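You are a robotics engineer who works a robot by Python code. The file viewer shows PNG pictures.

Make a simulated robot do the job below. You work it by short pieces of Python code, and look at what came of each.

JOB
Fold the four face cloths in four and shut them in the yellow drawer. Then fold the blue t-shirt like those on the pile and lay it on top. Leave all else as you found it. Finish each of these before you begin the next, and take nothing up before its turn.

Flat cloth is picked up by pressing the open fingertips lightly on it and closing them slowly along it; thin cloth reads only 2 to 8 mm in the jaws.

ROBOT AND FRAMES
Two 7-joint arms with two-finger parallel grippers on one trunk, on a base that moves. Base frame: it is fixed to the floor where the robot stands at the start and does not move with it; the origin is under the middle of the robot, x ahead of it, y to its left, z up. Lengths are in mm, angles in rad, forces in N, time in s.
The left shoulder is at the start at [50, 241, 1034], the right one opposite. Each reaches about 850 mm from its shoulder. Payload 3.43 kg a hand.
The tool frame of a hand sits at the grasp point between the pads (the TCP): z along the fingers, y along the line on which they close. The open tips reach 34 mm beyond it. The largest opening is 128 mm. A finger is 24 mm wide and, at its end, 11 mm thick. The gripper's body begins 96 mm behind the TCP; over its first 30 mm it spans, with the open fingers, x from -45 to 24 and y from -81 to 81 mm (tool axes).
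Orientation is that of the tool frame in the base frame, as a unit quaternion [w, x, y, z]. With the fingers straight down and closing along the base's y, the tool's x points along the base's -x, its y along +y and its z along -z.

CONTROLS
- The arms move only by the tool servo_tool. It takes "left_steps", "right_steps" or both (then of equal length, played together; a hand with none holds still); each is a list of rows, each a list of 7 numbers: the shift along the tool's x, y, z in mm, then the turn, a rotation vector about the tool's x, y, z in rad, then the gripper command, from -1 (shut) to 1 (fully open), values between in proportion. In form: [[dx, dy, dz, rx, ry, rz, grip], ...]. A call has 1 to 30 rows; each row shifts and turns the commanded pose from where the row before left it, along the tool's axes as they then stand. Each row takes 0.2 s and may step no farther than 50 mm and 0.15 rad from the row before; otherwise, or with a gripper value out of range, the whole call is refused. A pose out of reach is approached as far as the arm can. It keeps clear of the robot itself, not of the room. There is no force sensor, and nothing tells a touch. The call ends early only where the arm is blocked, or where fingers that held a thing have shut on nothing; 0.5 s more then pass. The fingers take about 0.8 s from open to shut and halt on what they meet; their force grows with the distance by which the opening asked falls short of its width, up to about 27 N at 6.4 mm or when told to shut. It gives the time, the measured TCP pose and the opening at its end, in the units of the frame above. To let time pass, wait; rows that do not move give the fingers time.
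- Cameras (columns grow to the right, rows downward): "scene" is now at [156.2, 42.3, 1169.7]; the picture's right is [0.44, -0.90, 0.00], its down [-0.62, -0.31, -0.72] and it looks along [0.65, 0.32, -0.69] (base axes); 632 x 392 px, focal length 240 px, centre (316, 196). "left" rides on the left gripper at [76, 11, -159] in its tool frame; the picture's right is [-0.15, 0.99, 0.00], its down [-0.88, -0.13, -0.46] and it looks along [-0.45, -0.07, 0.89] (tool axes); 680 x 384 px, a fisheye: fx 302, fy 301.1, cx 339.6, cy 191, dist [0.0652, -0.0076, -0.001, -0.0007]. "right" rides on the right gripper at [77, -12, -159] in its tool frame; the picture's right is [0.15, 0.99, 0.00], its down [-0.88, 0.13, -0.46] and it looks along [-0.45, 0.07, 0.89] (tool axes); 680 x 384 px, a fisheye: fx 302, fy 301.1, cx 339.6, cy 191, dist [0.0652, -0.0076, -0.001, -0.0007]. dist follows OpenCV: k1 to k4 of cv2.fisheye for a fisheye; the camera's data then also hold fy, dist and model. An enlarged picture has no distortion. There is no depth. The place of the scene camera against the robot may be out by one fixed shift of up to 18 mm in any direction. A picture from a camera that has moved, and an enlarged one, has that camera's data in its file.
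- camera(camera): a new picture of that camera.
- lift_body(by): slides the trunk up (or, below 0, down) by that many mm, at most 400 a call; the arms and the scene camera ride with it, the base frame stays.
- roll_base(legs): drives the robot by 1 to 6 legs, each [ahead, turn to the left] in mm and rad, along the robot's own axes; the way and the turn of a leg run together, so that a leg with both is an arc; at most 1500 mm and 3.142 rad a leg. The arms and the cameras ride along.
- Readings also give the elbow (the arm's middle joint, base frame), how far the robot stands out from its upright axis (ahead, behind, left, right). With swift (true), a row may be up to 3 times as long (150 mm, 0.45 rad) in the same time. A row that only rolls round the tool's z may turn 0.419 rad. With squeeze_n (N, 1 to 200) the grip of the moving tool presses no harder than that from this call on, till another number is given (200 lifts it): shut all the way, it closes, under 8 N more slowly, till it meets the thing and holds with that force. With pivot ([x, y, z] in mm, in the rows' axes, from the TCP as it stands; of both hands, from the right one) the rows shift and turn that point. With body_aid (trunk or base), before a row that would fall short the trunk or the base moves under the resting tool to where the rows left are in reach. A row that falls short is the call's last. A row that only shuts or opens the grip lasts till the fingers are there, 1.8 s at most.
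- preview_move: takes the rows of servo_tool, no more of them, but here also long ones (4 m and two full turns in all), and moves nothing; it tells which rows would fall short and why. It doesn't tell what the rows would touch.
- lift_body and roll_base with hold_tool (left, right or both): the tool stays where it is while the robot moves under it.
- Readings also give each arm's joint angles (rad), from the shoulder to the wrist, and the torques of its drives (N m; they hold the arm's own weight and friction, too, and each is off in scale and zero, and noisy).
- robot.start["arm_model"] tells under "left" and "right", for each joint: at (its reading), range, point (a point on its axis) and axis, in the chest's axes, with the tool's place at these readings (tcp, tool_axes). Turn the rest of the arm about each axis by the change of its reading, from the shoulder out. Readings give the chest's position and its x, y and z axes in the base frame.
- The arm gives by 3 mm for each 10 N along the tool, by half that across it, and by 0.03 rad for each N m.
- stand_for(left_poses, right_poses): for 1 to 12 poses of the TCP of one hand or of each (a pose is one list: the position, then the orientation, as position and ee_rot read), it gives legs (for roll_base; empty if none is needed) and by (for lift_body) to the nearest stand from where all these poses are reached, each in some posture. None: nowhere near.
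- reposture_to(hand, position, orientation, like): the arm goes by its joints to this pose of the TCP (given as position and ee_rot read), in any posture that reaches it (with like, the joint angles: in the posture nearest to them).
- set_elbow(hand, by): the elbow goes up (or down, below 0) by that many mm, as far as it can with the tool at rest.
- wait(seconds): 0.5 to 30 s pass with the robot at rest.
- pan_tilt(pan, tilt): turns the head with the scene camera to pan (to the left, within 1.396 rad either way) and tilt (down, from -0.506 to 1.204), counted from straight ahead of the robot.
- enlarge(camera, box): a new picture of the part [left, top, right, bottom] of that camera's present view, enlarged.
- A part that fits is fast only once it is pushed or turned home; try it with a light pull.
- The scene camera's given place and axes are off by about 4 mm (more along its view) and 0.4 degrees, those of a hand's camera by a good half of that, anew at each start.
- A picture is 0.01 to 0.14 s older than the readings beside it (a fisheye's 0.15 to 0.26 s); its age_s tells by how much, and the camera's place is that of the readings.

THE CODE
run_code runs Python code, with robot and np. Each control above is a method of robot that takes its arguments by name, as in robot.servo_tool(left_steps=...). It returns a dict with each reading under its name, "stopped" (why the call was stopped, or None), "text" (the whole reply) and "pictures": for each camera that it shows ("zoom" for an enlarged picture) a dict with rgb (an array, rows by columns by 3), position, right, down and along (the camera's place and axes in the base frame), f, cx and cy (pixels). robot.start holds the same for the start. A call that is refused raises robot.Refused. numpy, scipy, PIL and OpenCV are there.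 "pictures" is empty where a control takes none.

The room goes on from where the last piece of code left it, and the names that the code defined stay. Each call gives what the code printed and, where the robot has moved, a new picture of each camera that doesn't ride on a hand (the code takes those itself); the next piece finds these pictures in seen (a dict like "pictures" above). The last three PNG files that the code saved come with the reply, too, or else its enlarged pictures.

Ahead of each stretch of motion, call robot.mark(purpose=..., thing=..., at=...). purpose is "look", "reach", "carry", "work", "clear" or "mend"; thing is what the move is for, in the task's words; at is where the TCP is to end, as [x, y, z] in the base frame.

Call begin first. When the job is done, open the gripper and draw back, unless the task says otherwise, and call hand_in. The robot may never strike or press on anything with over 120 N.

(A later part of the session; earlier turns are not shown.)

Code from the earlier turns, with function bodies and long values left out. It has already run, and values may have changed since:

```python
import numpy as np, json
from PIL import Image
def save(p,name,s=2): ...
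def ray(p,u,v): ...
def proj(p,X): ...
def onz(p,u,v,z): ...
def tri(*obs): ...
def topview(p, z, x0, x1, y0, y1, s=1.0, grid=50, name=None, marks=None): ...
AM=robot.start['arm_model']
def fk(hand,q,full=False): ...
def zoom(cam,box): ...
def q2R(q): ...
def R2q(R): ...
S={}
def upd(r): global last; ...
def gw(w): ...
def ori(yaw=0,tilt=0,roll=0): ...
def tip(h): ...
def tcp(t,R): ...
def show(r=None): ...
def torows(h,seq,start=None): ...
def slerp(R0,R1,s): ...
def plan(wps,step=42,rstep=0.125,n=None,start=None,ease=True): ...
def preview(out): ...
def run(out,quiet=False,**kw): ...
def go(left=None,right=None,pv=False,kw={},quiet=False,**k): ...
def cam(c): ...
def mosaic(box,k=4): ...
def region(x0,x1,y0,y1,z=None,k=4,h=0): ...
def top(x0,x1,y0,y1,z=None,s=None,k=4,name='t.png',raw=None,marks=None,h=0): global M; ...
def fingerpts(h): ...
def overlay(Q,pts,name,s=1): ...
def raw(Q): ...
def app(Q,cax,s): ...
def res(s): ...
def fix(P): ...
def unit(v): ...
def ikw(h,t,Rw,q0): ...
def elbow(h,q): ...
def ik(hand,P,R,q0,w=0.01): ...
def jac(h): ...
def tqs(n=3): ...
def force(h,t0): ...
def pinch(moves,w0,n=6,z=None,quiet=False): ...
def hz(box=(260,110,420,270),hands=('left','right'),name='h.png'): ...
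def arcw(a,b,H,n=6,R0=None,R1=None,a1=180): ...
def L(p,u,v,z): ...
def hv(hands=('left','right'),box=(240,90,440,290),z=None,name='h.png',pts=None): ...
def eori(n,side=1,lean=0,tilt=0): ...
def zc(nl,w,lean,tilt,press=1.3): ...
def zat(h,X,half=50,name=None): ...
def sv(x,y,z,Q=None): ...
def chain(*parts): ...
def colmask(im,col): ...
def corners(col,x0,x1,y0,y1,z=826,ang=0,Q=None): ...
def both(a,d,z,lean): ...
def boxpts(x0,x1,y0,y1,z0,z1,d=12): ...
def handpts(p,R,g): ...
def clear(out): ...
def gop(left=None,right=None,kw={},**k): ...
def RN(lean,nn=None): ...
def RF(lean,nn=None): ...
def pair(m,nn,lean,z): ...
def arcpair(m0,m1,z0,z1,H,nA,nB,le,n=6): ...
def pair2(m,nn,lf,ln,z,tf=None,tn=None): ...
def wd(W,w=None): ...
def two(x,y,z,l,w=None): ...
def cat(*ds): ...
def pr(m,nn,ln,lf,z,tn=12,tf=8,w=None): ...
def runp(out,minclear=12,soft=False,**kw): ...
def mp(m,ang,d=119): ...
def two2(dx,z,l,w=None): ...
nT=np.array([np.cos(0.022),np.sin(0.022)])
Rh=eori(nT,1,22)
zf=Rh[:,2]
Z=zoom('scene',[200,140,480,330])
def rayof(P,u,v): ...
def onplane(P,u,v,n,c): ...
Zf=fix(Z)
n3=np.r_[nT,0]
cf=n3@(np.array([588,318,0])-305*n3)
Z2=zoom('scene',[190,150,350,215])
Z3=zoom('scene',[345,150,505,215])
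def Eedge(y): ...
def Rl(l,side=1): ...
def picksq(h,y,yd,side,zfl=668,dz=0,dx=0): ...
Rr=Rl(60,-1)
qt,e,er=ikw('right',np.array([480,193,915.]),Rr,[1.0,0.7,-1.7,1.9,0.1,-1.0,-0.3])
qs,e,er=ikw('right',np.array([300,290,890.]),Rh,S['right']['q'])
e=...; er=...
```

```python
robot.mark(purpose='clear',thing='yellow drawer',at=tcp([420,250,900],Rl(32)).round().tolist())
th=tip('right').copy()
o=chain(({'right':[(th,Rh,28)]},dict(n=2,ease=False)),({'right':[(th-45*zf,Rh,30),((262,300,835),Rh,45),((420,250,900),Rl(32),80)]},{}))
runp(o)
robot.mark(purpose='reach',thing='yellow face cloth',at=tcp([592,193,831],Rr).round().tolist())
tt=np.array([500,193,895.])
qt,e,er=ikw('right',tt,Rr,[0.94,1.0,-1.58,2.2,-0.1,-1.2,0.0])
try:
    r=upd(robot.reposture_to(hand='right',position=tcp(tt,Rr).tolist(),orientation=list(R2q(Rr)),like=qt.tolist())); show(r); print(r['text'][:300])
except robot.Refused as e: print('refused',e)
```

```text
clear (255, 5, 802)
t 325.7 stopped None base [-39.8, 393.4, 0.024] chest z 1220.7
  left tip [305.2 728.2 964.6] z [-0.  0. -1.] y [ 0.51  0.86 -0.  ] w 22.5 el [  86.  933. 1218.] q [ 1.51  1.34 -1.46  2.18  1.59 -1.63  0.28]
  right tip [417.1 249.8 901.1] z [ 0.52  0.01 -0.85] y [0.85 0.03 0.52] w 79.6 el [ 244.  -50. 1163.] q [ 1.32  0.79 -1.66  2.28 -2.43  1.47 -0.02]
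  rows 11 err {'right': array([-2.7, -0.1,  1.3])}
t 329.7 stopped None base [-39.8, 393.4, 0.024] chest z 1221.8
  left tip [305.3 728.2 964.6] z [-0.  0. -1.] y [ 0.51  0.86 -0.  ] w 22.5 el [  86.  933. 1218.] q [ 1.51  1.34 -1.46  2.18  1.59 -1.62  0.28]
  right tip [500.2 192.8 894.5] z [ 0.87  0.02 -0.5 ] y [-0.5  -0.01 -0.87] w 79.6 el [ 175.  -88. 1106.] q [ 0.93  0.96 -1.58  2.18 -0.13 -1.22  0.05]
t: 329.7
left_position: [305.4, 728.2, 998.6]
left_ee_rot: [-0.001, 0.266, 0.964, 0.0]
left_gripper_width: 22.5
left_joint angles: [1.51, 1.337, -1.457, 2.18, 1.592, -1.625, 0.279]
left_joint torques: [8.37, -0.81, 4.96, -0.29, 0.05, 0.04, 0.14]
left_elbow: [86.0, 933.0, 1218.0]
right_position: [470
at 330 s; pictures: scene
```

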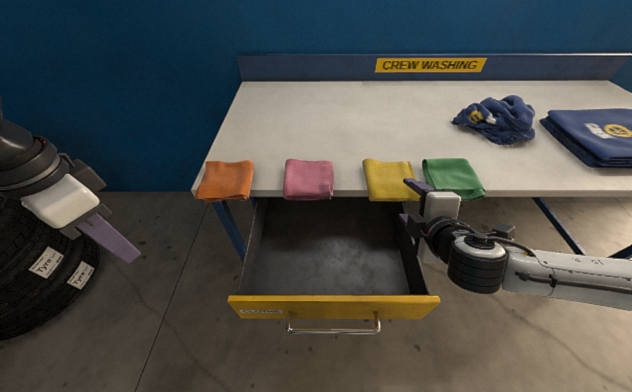

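```python
A=picksq('left',438,472,1);B=picksq('right',195,262,-1)
robot.mark(purpose='reach',thing='pink and yellow face cloths',at=tcp(*A['g'][:2]).round().tolist())
def back(s,d): return (s['g'][0]-d*s['g'][1][:,2],s['g'][1],80)
gop(left=[((440,520,915),slerp(S['left']['R'],A['g'][1],.75),70),back(A,50)],right=[((520,194,880),None,80),back(B,50)])
def edgepts(y): return [np.array([Eedge(yy),yy,822.5]) for yy in np.arange(y-200,y+200,20)]
hv(box=(170,30,510,330),pts=edgepts(438)+edgepts(100))
```

```text
clear (115, 13, 849)
t 333.0 stopped None base [-39.8, 393.4, 0.024] chest z 1221.1
  left tip [543.9 436.3 856.5] z [ 0.86  0.02 -0.5 ] y [0.5  0.01 0.86] w 80.5 el [ 293.  697. 1131.] q [ 1.3   0.24 -2.03  1.69  0.13 -1.37  0.42]
  right tip [548.9 194.9 856.7] z [ 0.87  0.02 -0.5 ] y [-0.5  -0.01 -0.87] w 79.6 el [ 193.  -66. 1090.] q [ 0.92  0.86 -1.57  1.93 -0.14 -1.08  0.07]
  rows 14 err {'left': array([-0. , -0.7,  0.6]), 'right': array([0.1, 0.9, 0.7])}
at 333 s; pictures: scene, h.png
```

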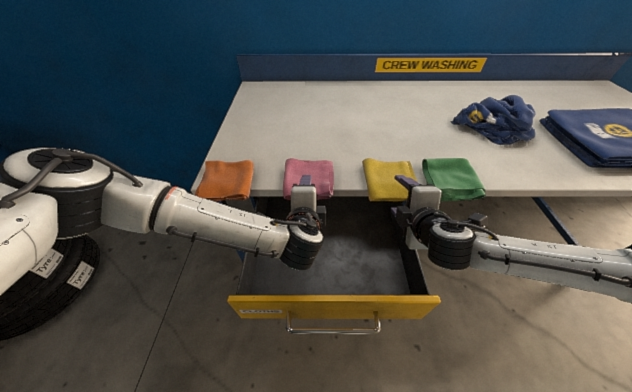

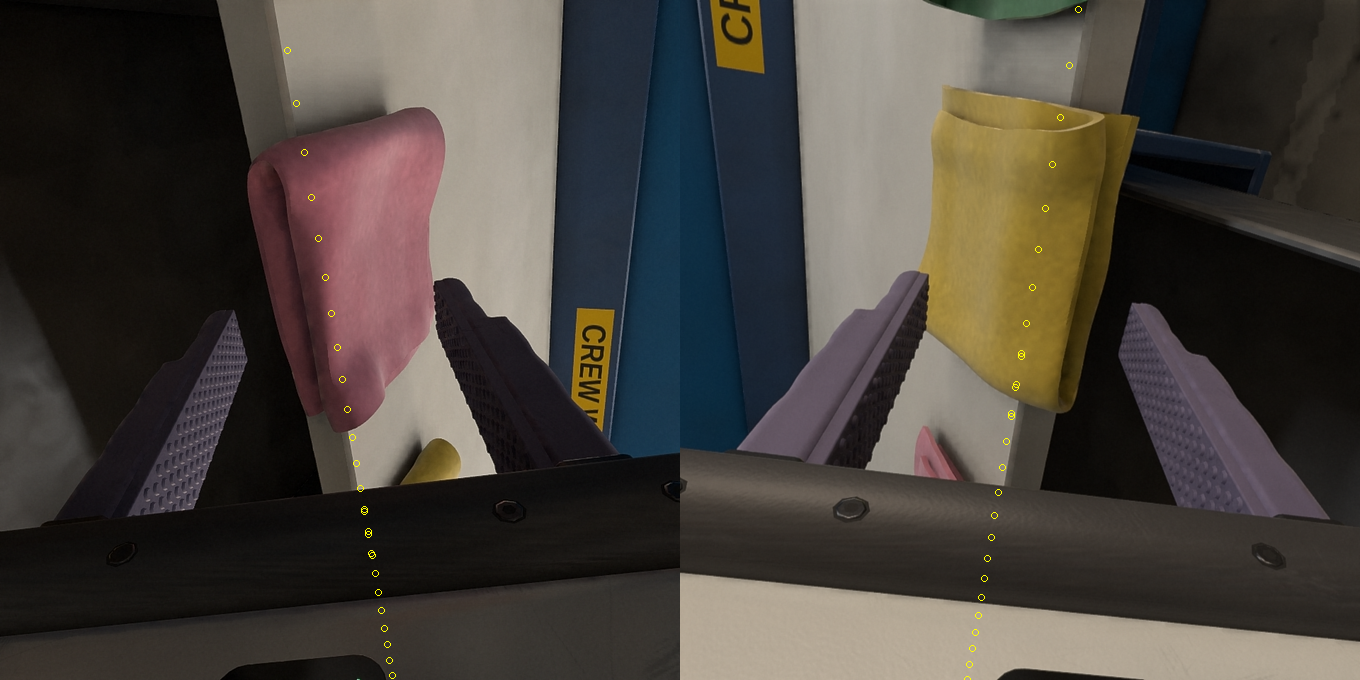

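```python
A=picksq('left',438,472,1,dx=-2);B=picksq('right',195,262,-1,dx=-2)
o=chain(({'left':[(A['g'][0],None,76)],'right':[(B['g'][0],None,76)]},dict(n=3)),({'left':[(None,None,0)],'right':[(None,None,0)]},dict(n=6,ease=False)))
runp(o)
hv(box=(170,30,510,330))
```

```text
clear (113, 0, 824)
t 340.9 stopped None base [-39.8, 393.4, 0.024] chest z 1221.1
  left tip [585.8 438.2 831.7] z [ 0.87  0.02 -0.5 ] y [0.5  0.01 0.87] w 11.6 el [ 292.   683.9 1118.1] q [ 1.26  0.2  -2.02  1.48  0.11 -1.22  0.4 ]
  right tip [589.5 194.5 831.6] z [ 0.86  0.02 -0.5 ] y [-0.5  -0.01 -0.86] w 9.9 el [ 207.  -47. 1079.] q [ 0.92  0.78 -1.55  1.73 -0.14 -0.96  0.07]
  rows 9 err {'left': array([0.5, 0. , 0.6]), 'right': array([-0.6, -0.5,  0.7])}
at 341 s; pictures: scene, h.png
```

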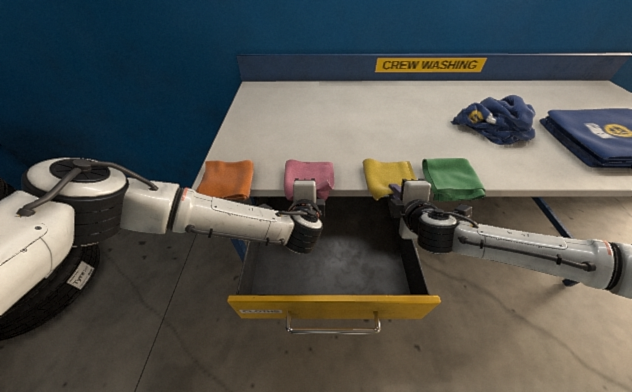

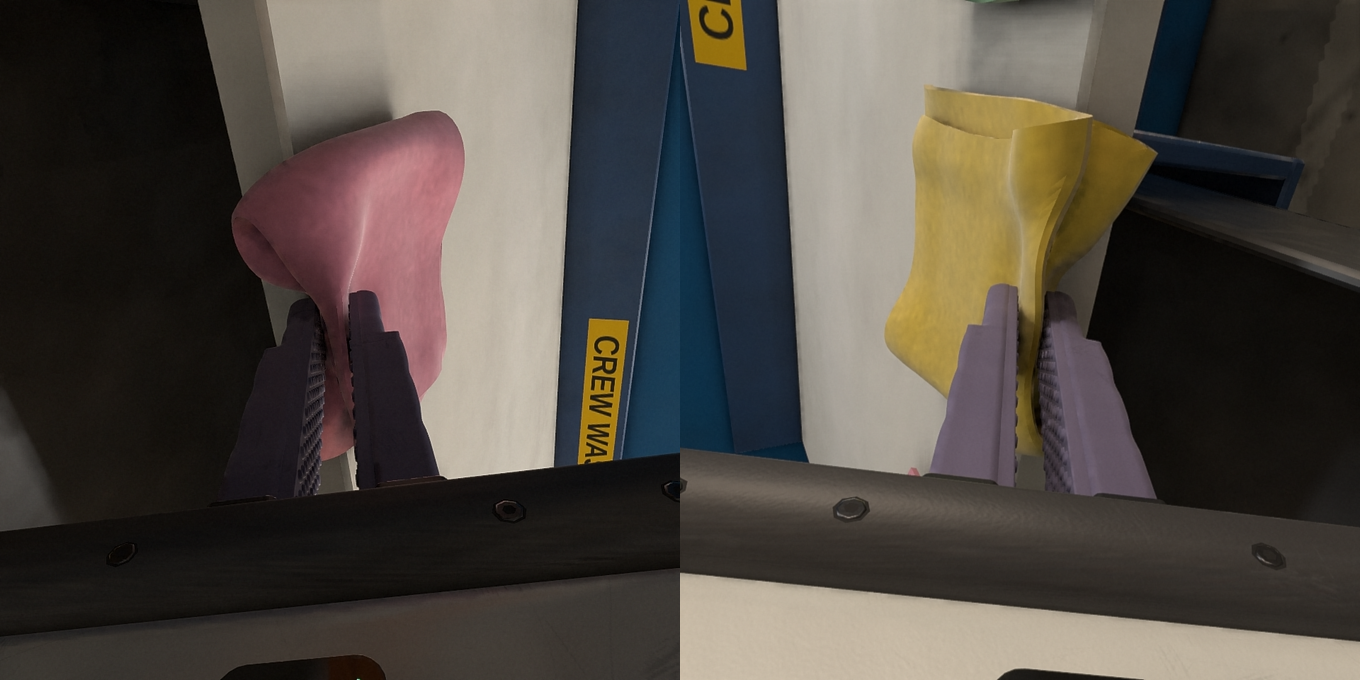

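```python
robot.mark(purpose='carry',thing='pink and yellow face cloths',at=[437,472,700])
gop(left=A['up']+[((525,472,890),None,None)],right=B['up']+[((525,262,890),None,None)],step=26)
Pl=cam('left');Pr=cam('right')
Image.fromarray(np.vstack([Pl['rgb'],Pr['rgb']])).resize((1360,1536),Image.LANCZOS).save('h.png')
Z=zoom('scene',[220,140,460,300]); save(Z,'a.png',2)
```

```text
clear (81, 7, 840)
t 343.0 stopped None base [-39.8, 393.4, 0.024] chest z 1221.1
  left tip [524.8 472.9 888.5] z [ 0.86  0.02 -0.5 ] y [0.5  0.01 0.86] w 11.4 el [ 286.  741. 1153.] q [ 1.37  0.38 -2.02  1.9   0.13 -1.42  0.4 ]
  right tip [524.7 262.  889.4] z [ 0.87  0.02 -0.5 ] y [-0.5  -0.01 -0.87] w 9.8 el [ 220.  -31. 1076.] q [ 0.94  0.71 -1.56  2.04 -0.1  -1.32  0.02]
  rows 8 err {'left': array([-0.2,  1. , -1.4]), 'right': array([-0.4, -0.1, -0.7])}
at 345 s; pictures: scene, h.png, a.png
```

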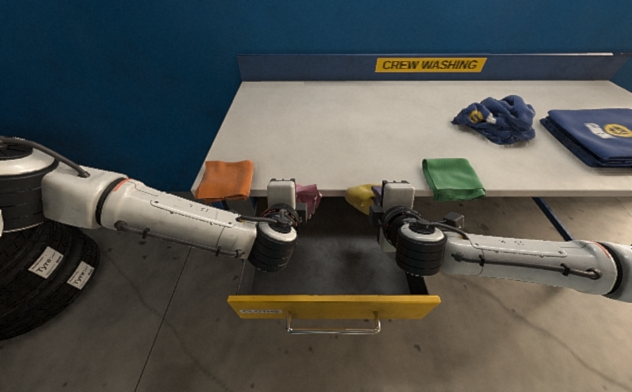

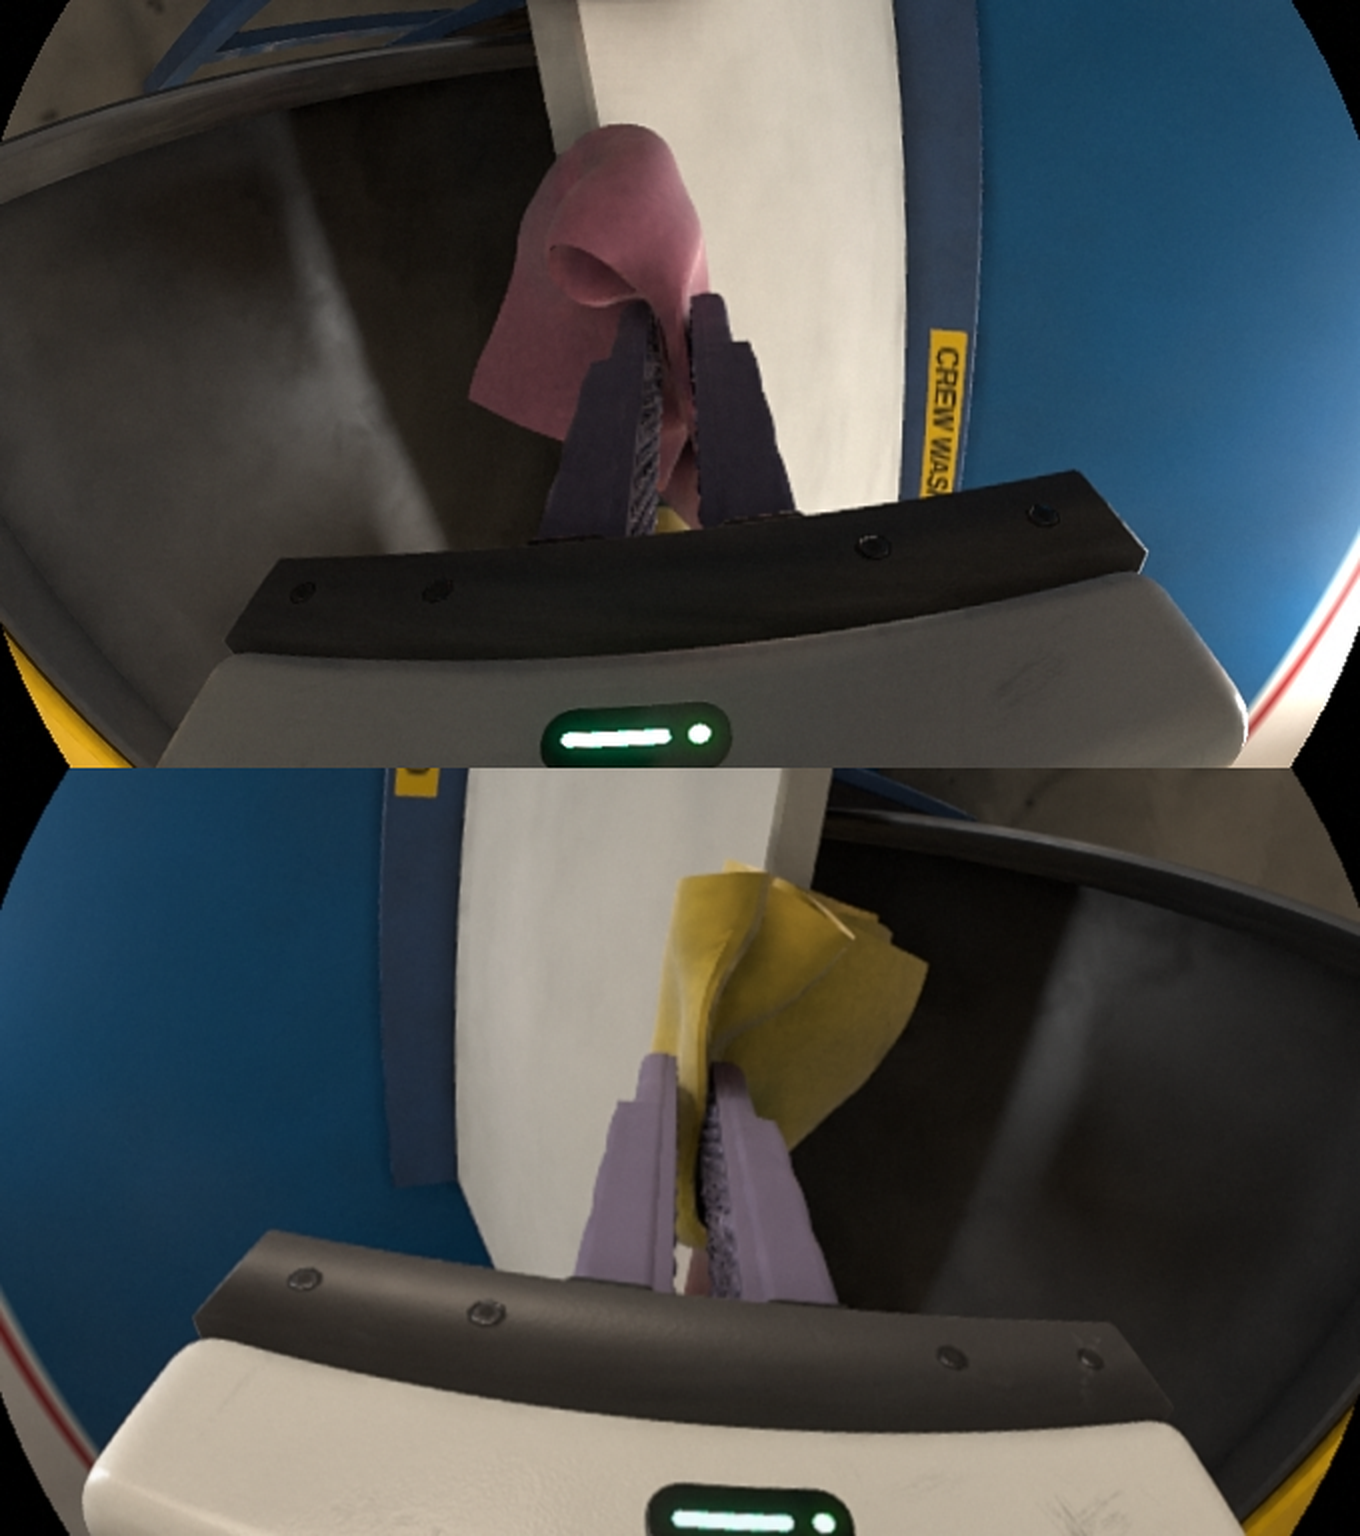

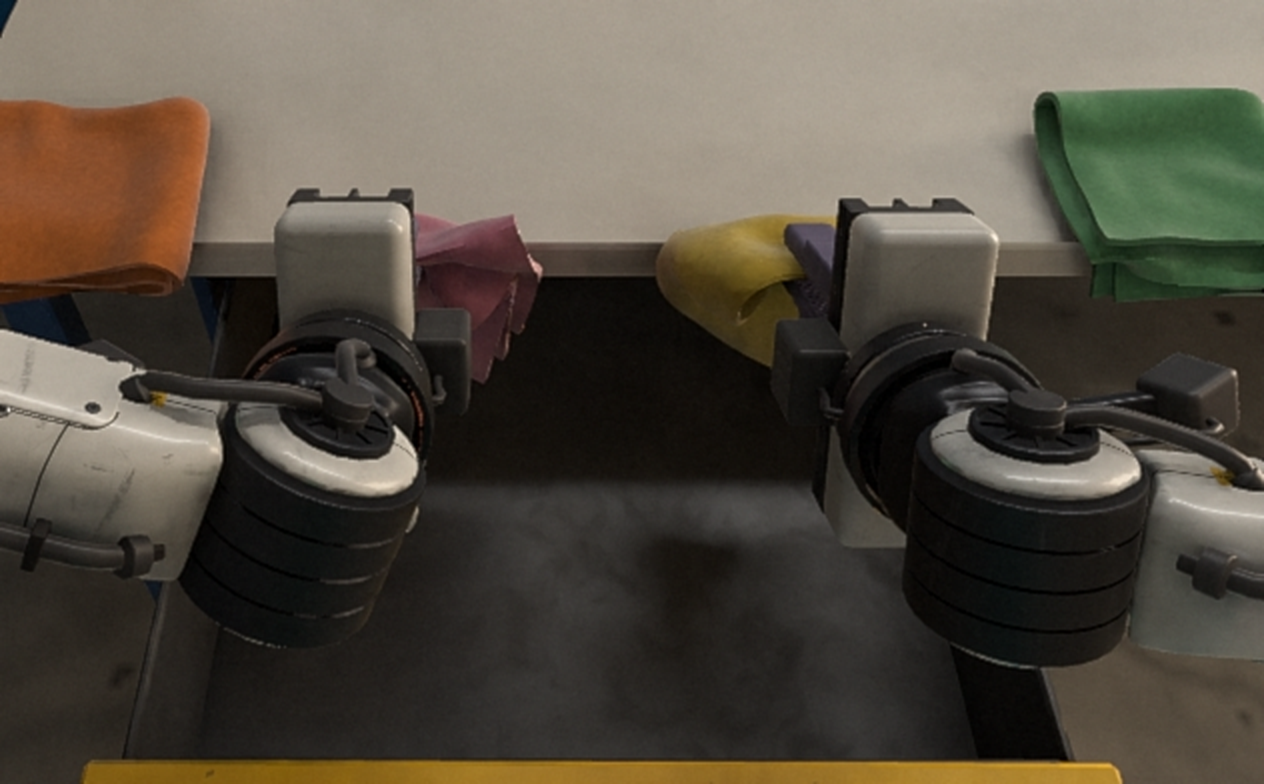

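```python
def dnp(yd,side,zfl=668,xe=437,le=16):
    return [((528,yd,zfl+150),Rl(58,side),None),((515,yd,zfl+105),Rl(48,side),None),((478,yd,zfl+56),Rl(32,side),None),((xe,yd,zfl+19),Rl(le,side),None)]
o=plan({'left':dnp(472,1),'right':dnp(262,-1)},step=24,rstep=0.09)
def panelclear(o,xin=305,ztop=790):
    m=1e9
    for h in o:
        for p,R,g in o[h]:
            H=handpts(p,R,g);dx=np.maximum(np.maximum(H[:,0]-xin,(xin-20)-H[:,0]),0);dz=np.maximum(H[:,2]-ztop,0);m=min(m,np.hypot(dx,dz).min())
    return round(m)
print('panel',panelclear(o))
runp(o)
Pl=cam('left');Pr=cam('right')
Image.fromarray(np.vstack([Pl['rgb'],Pr['rgb']])).resize((1360,1536),Image.LANCZOS).save('h.png')
Z=zoom('scene',[220,170,460,330]); save(Z,'a.png',2)
```

```text
panel 16
clear (81, 3, 789)
t 348.6 stopped None base [-39.8, 393.4, 0.024] chest z 1220.9
  left tip [437.6 471.6 687.3] z [ 0.28  0.   -0.96] y [0.96 0.02 0.28] w 11.4 el [ 283.  710. 1111.] q [ 1.23  0.28 -2.03  1.46  0.92 -0.97 -0.04]
  right tip [438.  261.4 687.1] z [ 0.28  0.01 -0.96] y [-0.96 -0.02 -0.28] w 9.0 el [ 238.   10. 1057.] q [ 0.93  0.56 -1.6   1.59  0.72 -1.13 -0.32]
  rows 13 err {'left': array([ 0.5, -0.3,  0.3]), 'right': array([ 1. , -0.7,  0.1])}
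at 349 s; pictures: scene, h.png, a.png
```

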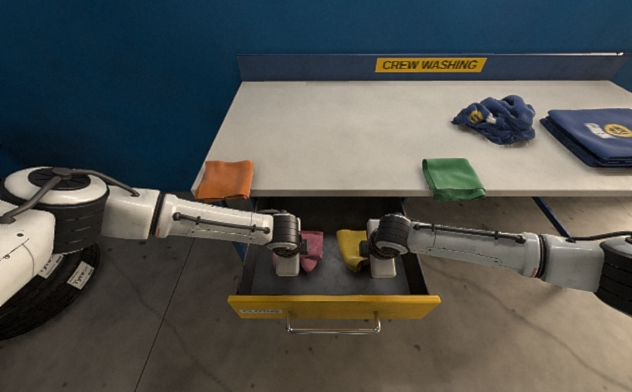

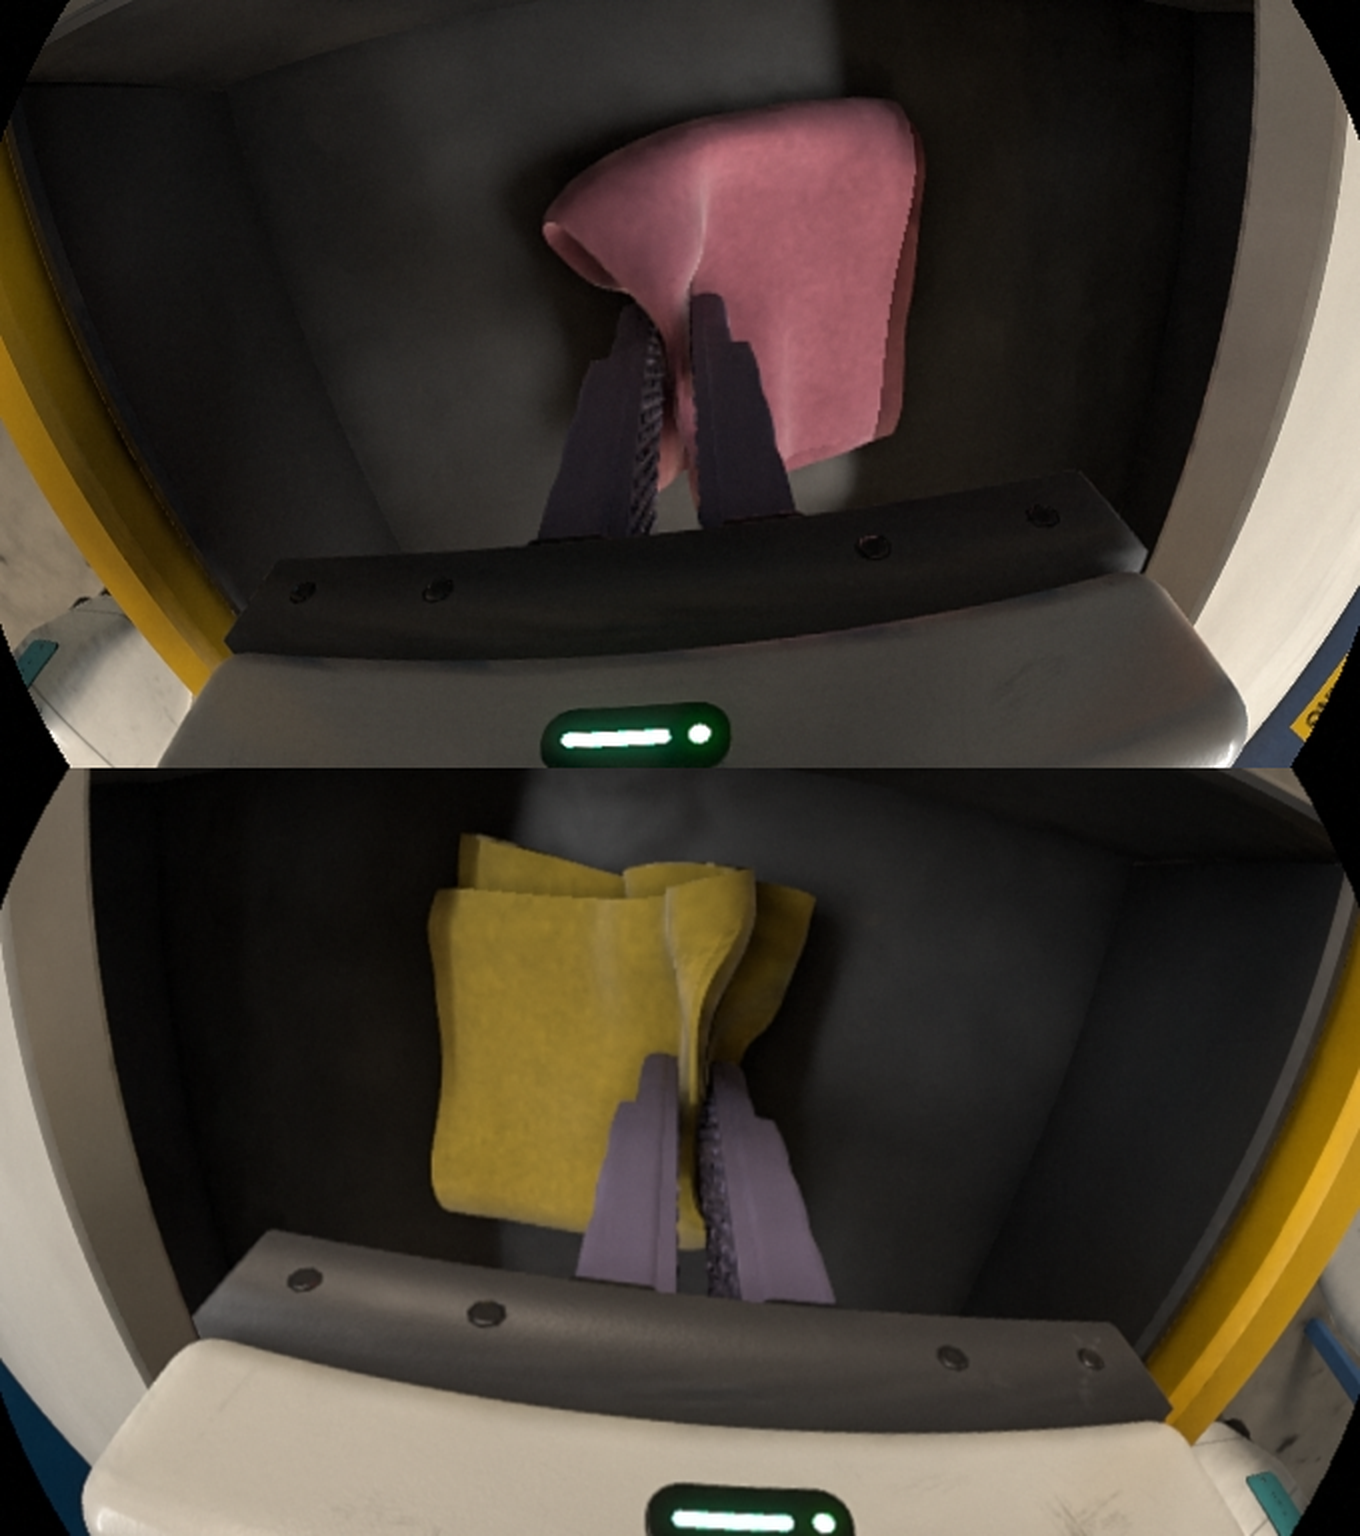

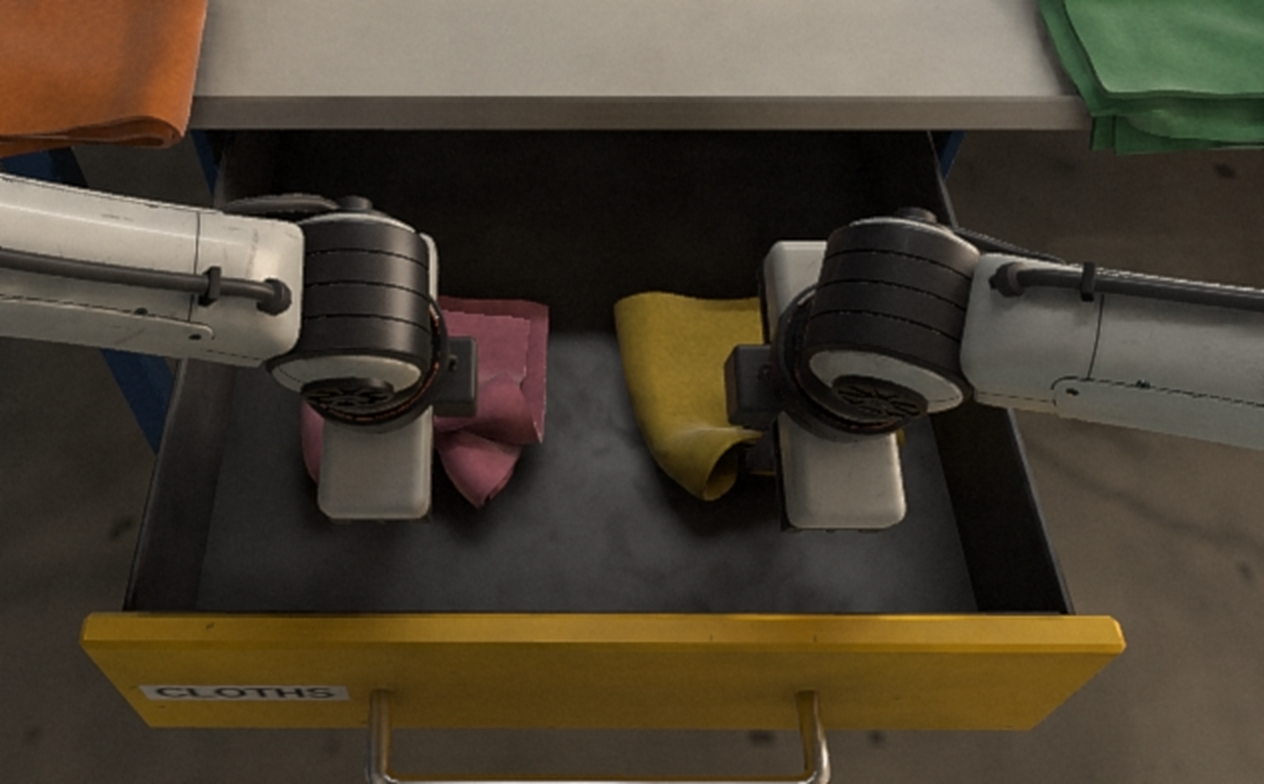

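```python
Zf=fix(Z)
print(tri((Pl,895/2,432/2),(Zf,548/2,304/2)))
print(tri((Pr,438/2,(1203-768)/2),(Zf,616/2,302/2)))
robot.mark(purpose='clear',thing='pink and yellow face cloths',at=[420,472,820])
def rel(yd,side,zfl=668,xe=437):
    return [((xe-3,yd,zfl+22),Rl(14,side),24),((xe-22,yd,zfl+32),Rl(6,side),28),((xe-34,yd,zfl+62),Rl(6,side),34)]
def rel2(yd,side,zfl=668,xe=437):
    return [((xe-20,yd,zfl+125),Rl(18,side),50)]
o=chain(({'left':rel(472,1)[:1],'right':rel(262,-1)[:1]},dict(n=2,ease=False)),({'left':rel(472,1)[1:]+rel2(472,1),'right':rel(262,-1)[1:]+rel2(262,-1)},dict(step=18,rstep=0.09)))
print('panel',panelclear(o))
runp(o)
Pl=cam('left');Pr=cam('right')
Image.fromarray(np.vstack([Pl['rgb'],Pr['rgb']])).resize((1020,1152),Image.LANCZOS).save('h.png')
```

```text
(array([538.3, 390.7, 675.4]), [1.6, 1.6])
(array([541. , 346.2, 682.1]), [2.2, 2.2])
panel 17
clear (82, 9, 793)
t 351.1 stopped None base [-39.8, 393.4, 0.024] chest z 1222.0
  left tip [416.6 471.  793. ] z [ 0.31  0.01 -0.95] y [0.95 0.02 0.31] w 50.4 el [ 290.  740. 1172.] q [ 1.43  0.38 -1.97  1.82  0.97 -1.17  0.07]
  right tip [416.8 262.3 792.7] z [ 0.31  0.   -0.95] y [-0.95 -0.02 -0.31] w 50.1 el [ 240.  -21. 1096.] q [ 1.05  0.68 -1.54  1.94  0.78 -1.37 -0.23]
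  rows 10 err {'left': array([-0.5, -1.1, -0. ]), 'right': array([-0.2,  0.3, -0.3])}
at 351 s; pictures: scene, h.png
```

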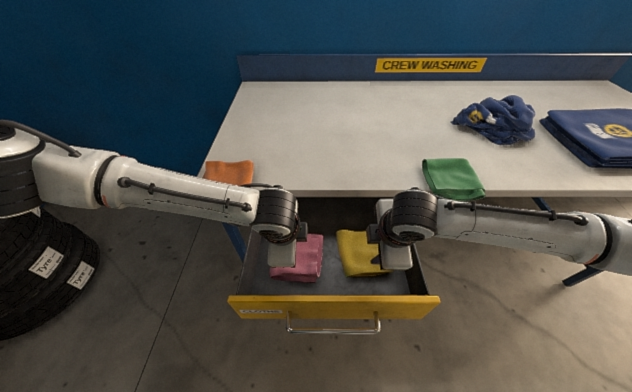

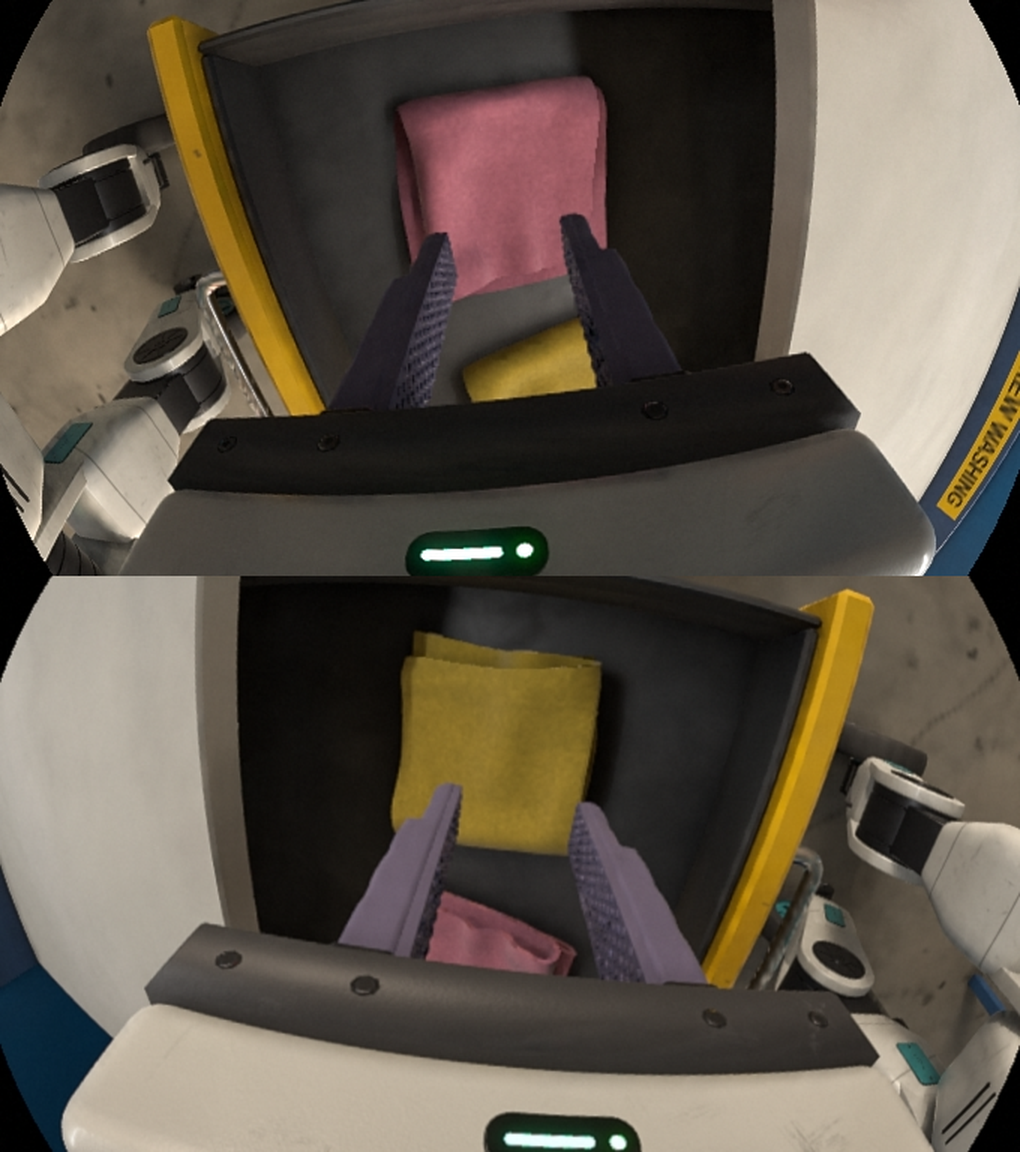

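```python
A=picksq('left',682,470,1,dx=-2);B=picksq('right',12,266,-1,dx=1,dz=4)
robot.mark(purpose='reach',thing='orange and green face cloths',at=tcp(*A['g'][:2]).round().tolist())
gop(left=[((450,540,862),Rl(36,1),66),back(A,52)],right=[((455,190,862),Rl(36,-1),66),back(B,52)])
hv(box=(170,30,510,330),pts=edgepts(600)+edgepts(0))
Z=zoom('scene',[230,190,450,320]); save(Z,'a.png',2)
```

```text
clear (112, 0, 850)
t 354.1 stopped None base [-39.8, 393.4, 0.024] chest z 1221.0
  left tip [535.5 682.  856.4] z [ 0.86  0.02 -0.51] y [0.51 0.01 0.86] w 79.6 el [ 181.  884. 1175.] q [ 1.38  0.96 -2.15  1.94 -0.18 -0.94  0.42]
  right tip [551.1  10.9 860.9] z [ 0.86  0.02 -0.5 ] y [-0.5  -0.01 -0.86] w 81.0 el [ 103. -138. 1151.] q [ 0.83  1.28 -1.46  1.83 -0.2  -0.55  0.14]
  rows 9 err {'left': array([ 0.3,  0.9, -0.4]), 'right': array([-0.6, -0.2,  0. ])}
at 354 s; pictures: scene, h.png, a.png
```

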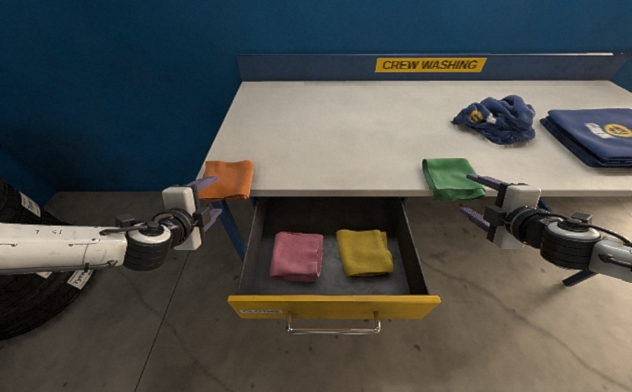

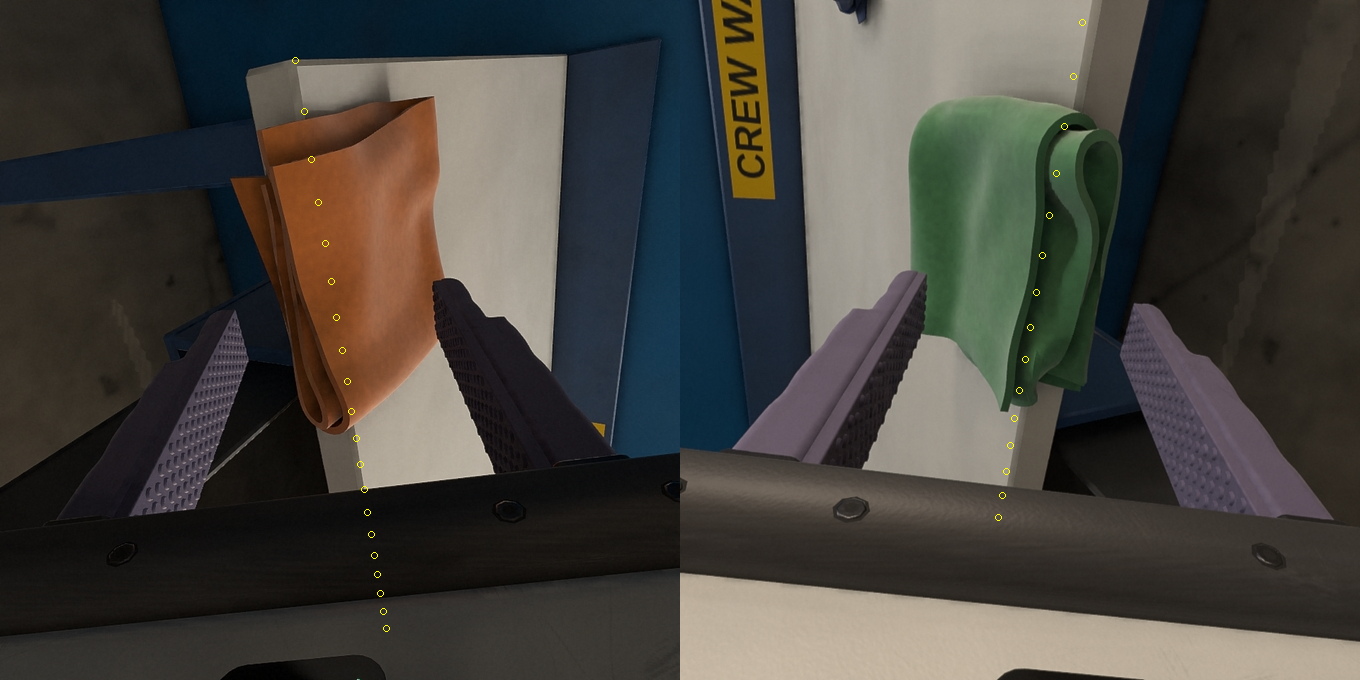

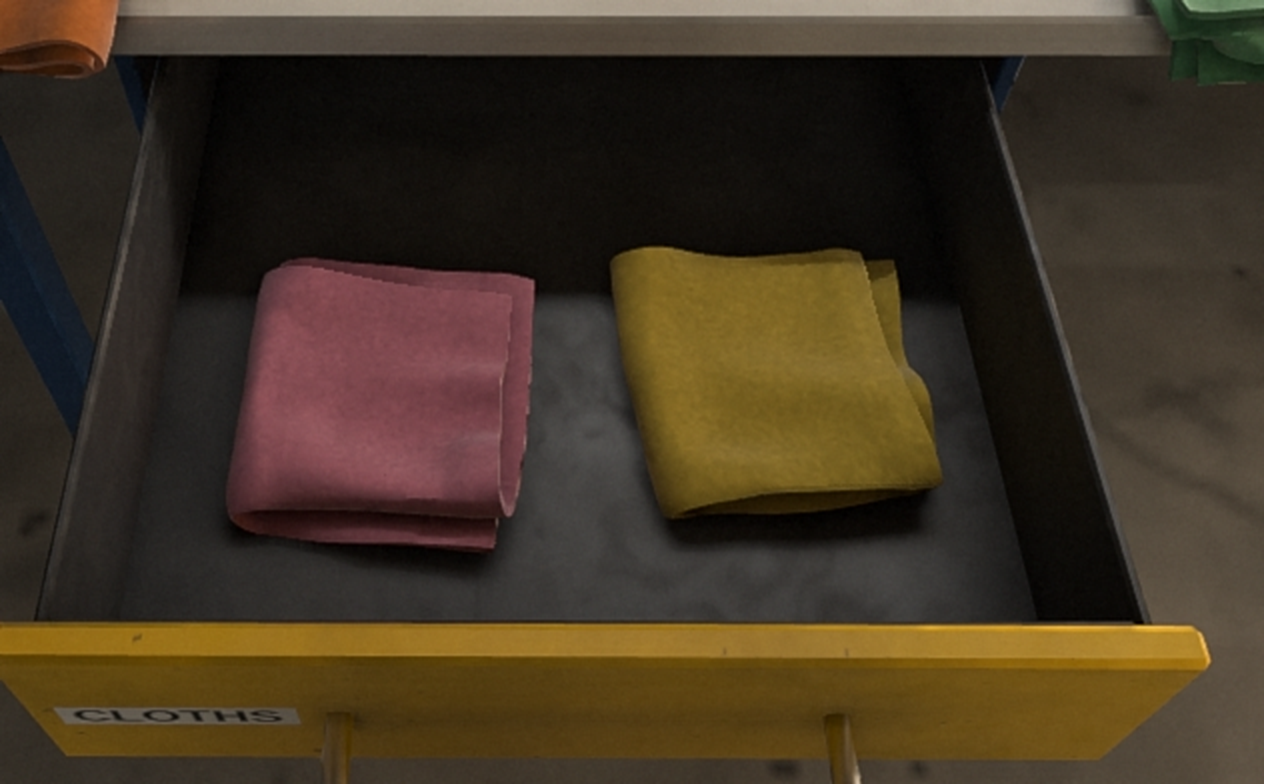

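```python
RB=Rl(52,-1);gB=np.array([600,12,835.])
o=chain(({'left':[(A['g'][0],None,78)],'right':[(gB,RB,90)]},dict(n=3)),({'left':[(None,None,0)],'right':[(None,None,0)]},dict(n=6,ease=False)))
runp(o)
hv(box=(170,30,510,330))
```

```text
clear (542, 2, 825)
t 362.8 stopped None base [-39.8, 393.4, 0.024] chest z 1221.9
  left tip [580.6 681.7 830.9] z [ 0.87  0.02 -0.5 ] y [0.5  0.01 0.87] w 13.5 el [ 205.  860. 1157.] q [ 1.31  0.85 -2.1   1.71 -0.19 -0.84  0.47]
  right tip [600.8  12.1 836. ] z [ 0.79  0.01 -0.61] y [-0.61 -0.01 -0.79] w 11.3 el [ 155. -115. 1147.] q [ 1.07  1.12 -1.62  1.59  0.23 -0.48 -0.18]
  rows 9 err {'left': array([ 0.1, -0.2, -0.4]), 'right': array([0.7, 0.2, 0.8])}
at 363 s; pictures: scene, h.png
```

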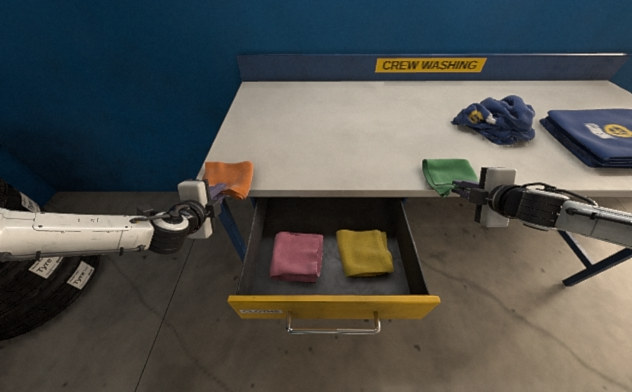

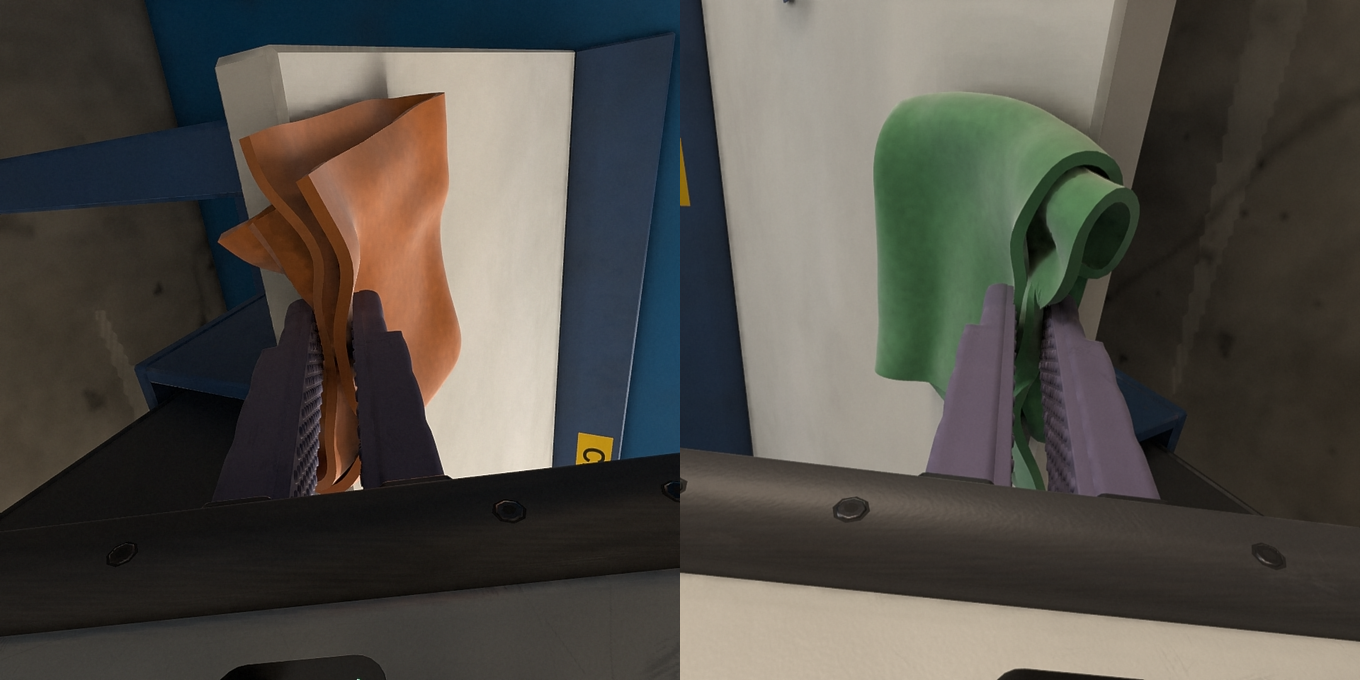

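```python
Zf=fix(Z)
print([onz(Zf,u/2,v/2,683).round() for u,v in [(265,268),(535,280),(228,515),(495,548),(612,258),(893,262),(668,518),(941,485)]])
robot.mark(purpose='carry',thing='orange and green face cloths',at=[440,468,740])
gop(left=[((560,678,890),None,None),((532,640,935),None,None),((525,520,935),None,None),((527,468,895),None,None)],
    right=[((578,18,892),Rl(55,-1),None),((540,60,937),Rl(60,-1),None),((528,210,937),None,None),((530,268,895),None,None)],step=28)
Pl=cam('left');Pr=cam('right')
Image.fromarray(np.vstack([Pl['rgb'],Pr['rgb']])).resize((1360,1536),Image.LANCZOS).save('h.png')
Z=zoom('scene',[220,140,460,300]); save(Z,'a.png',2)
```

```text
[array([527., 540., 683.]), array([523., 390., 683.]), array([386., 539., 683.]), array([373., 408., 683.]), array([538., 347., 683.]), array([538., 192., 683.]), array([389., 325., 683.]), array([409., 190., 683.])]
clear (72, 14, 842)
t 366.5 stopped None base [-39.8, 393.4, 0.024] chest z 1221.3
  left tip [527.6 467.1 895.3] z [ 0.87  0.02 -0.5 ] y [0.5  0.01 0.87] w 13.5 el [ 289.  735. 1157.] q [ 1.38  0.36 -2.02  1.9   0.15 -1.43  0.4 ]
  right tip [530.  268.4 894.3] z [ 0.86  0.02 -0.5 ] y [-0.5  -0.01 -0.86] w 11.1 el [ 232.  -24. 1086.] q [ 1.01  0.69 -1.6   2.02 -0.05 -1.34  0.04]
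  rows 15 err {'left': array([ 0.7, -0.9,  0.4]), 'right': array([ 0. ,  0.4, -0.6])}
at 369 s; pictures: scene, h.png, a.png
```

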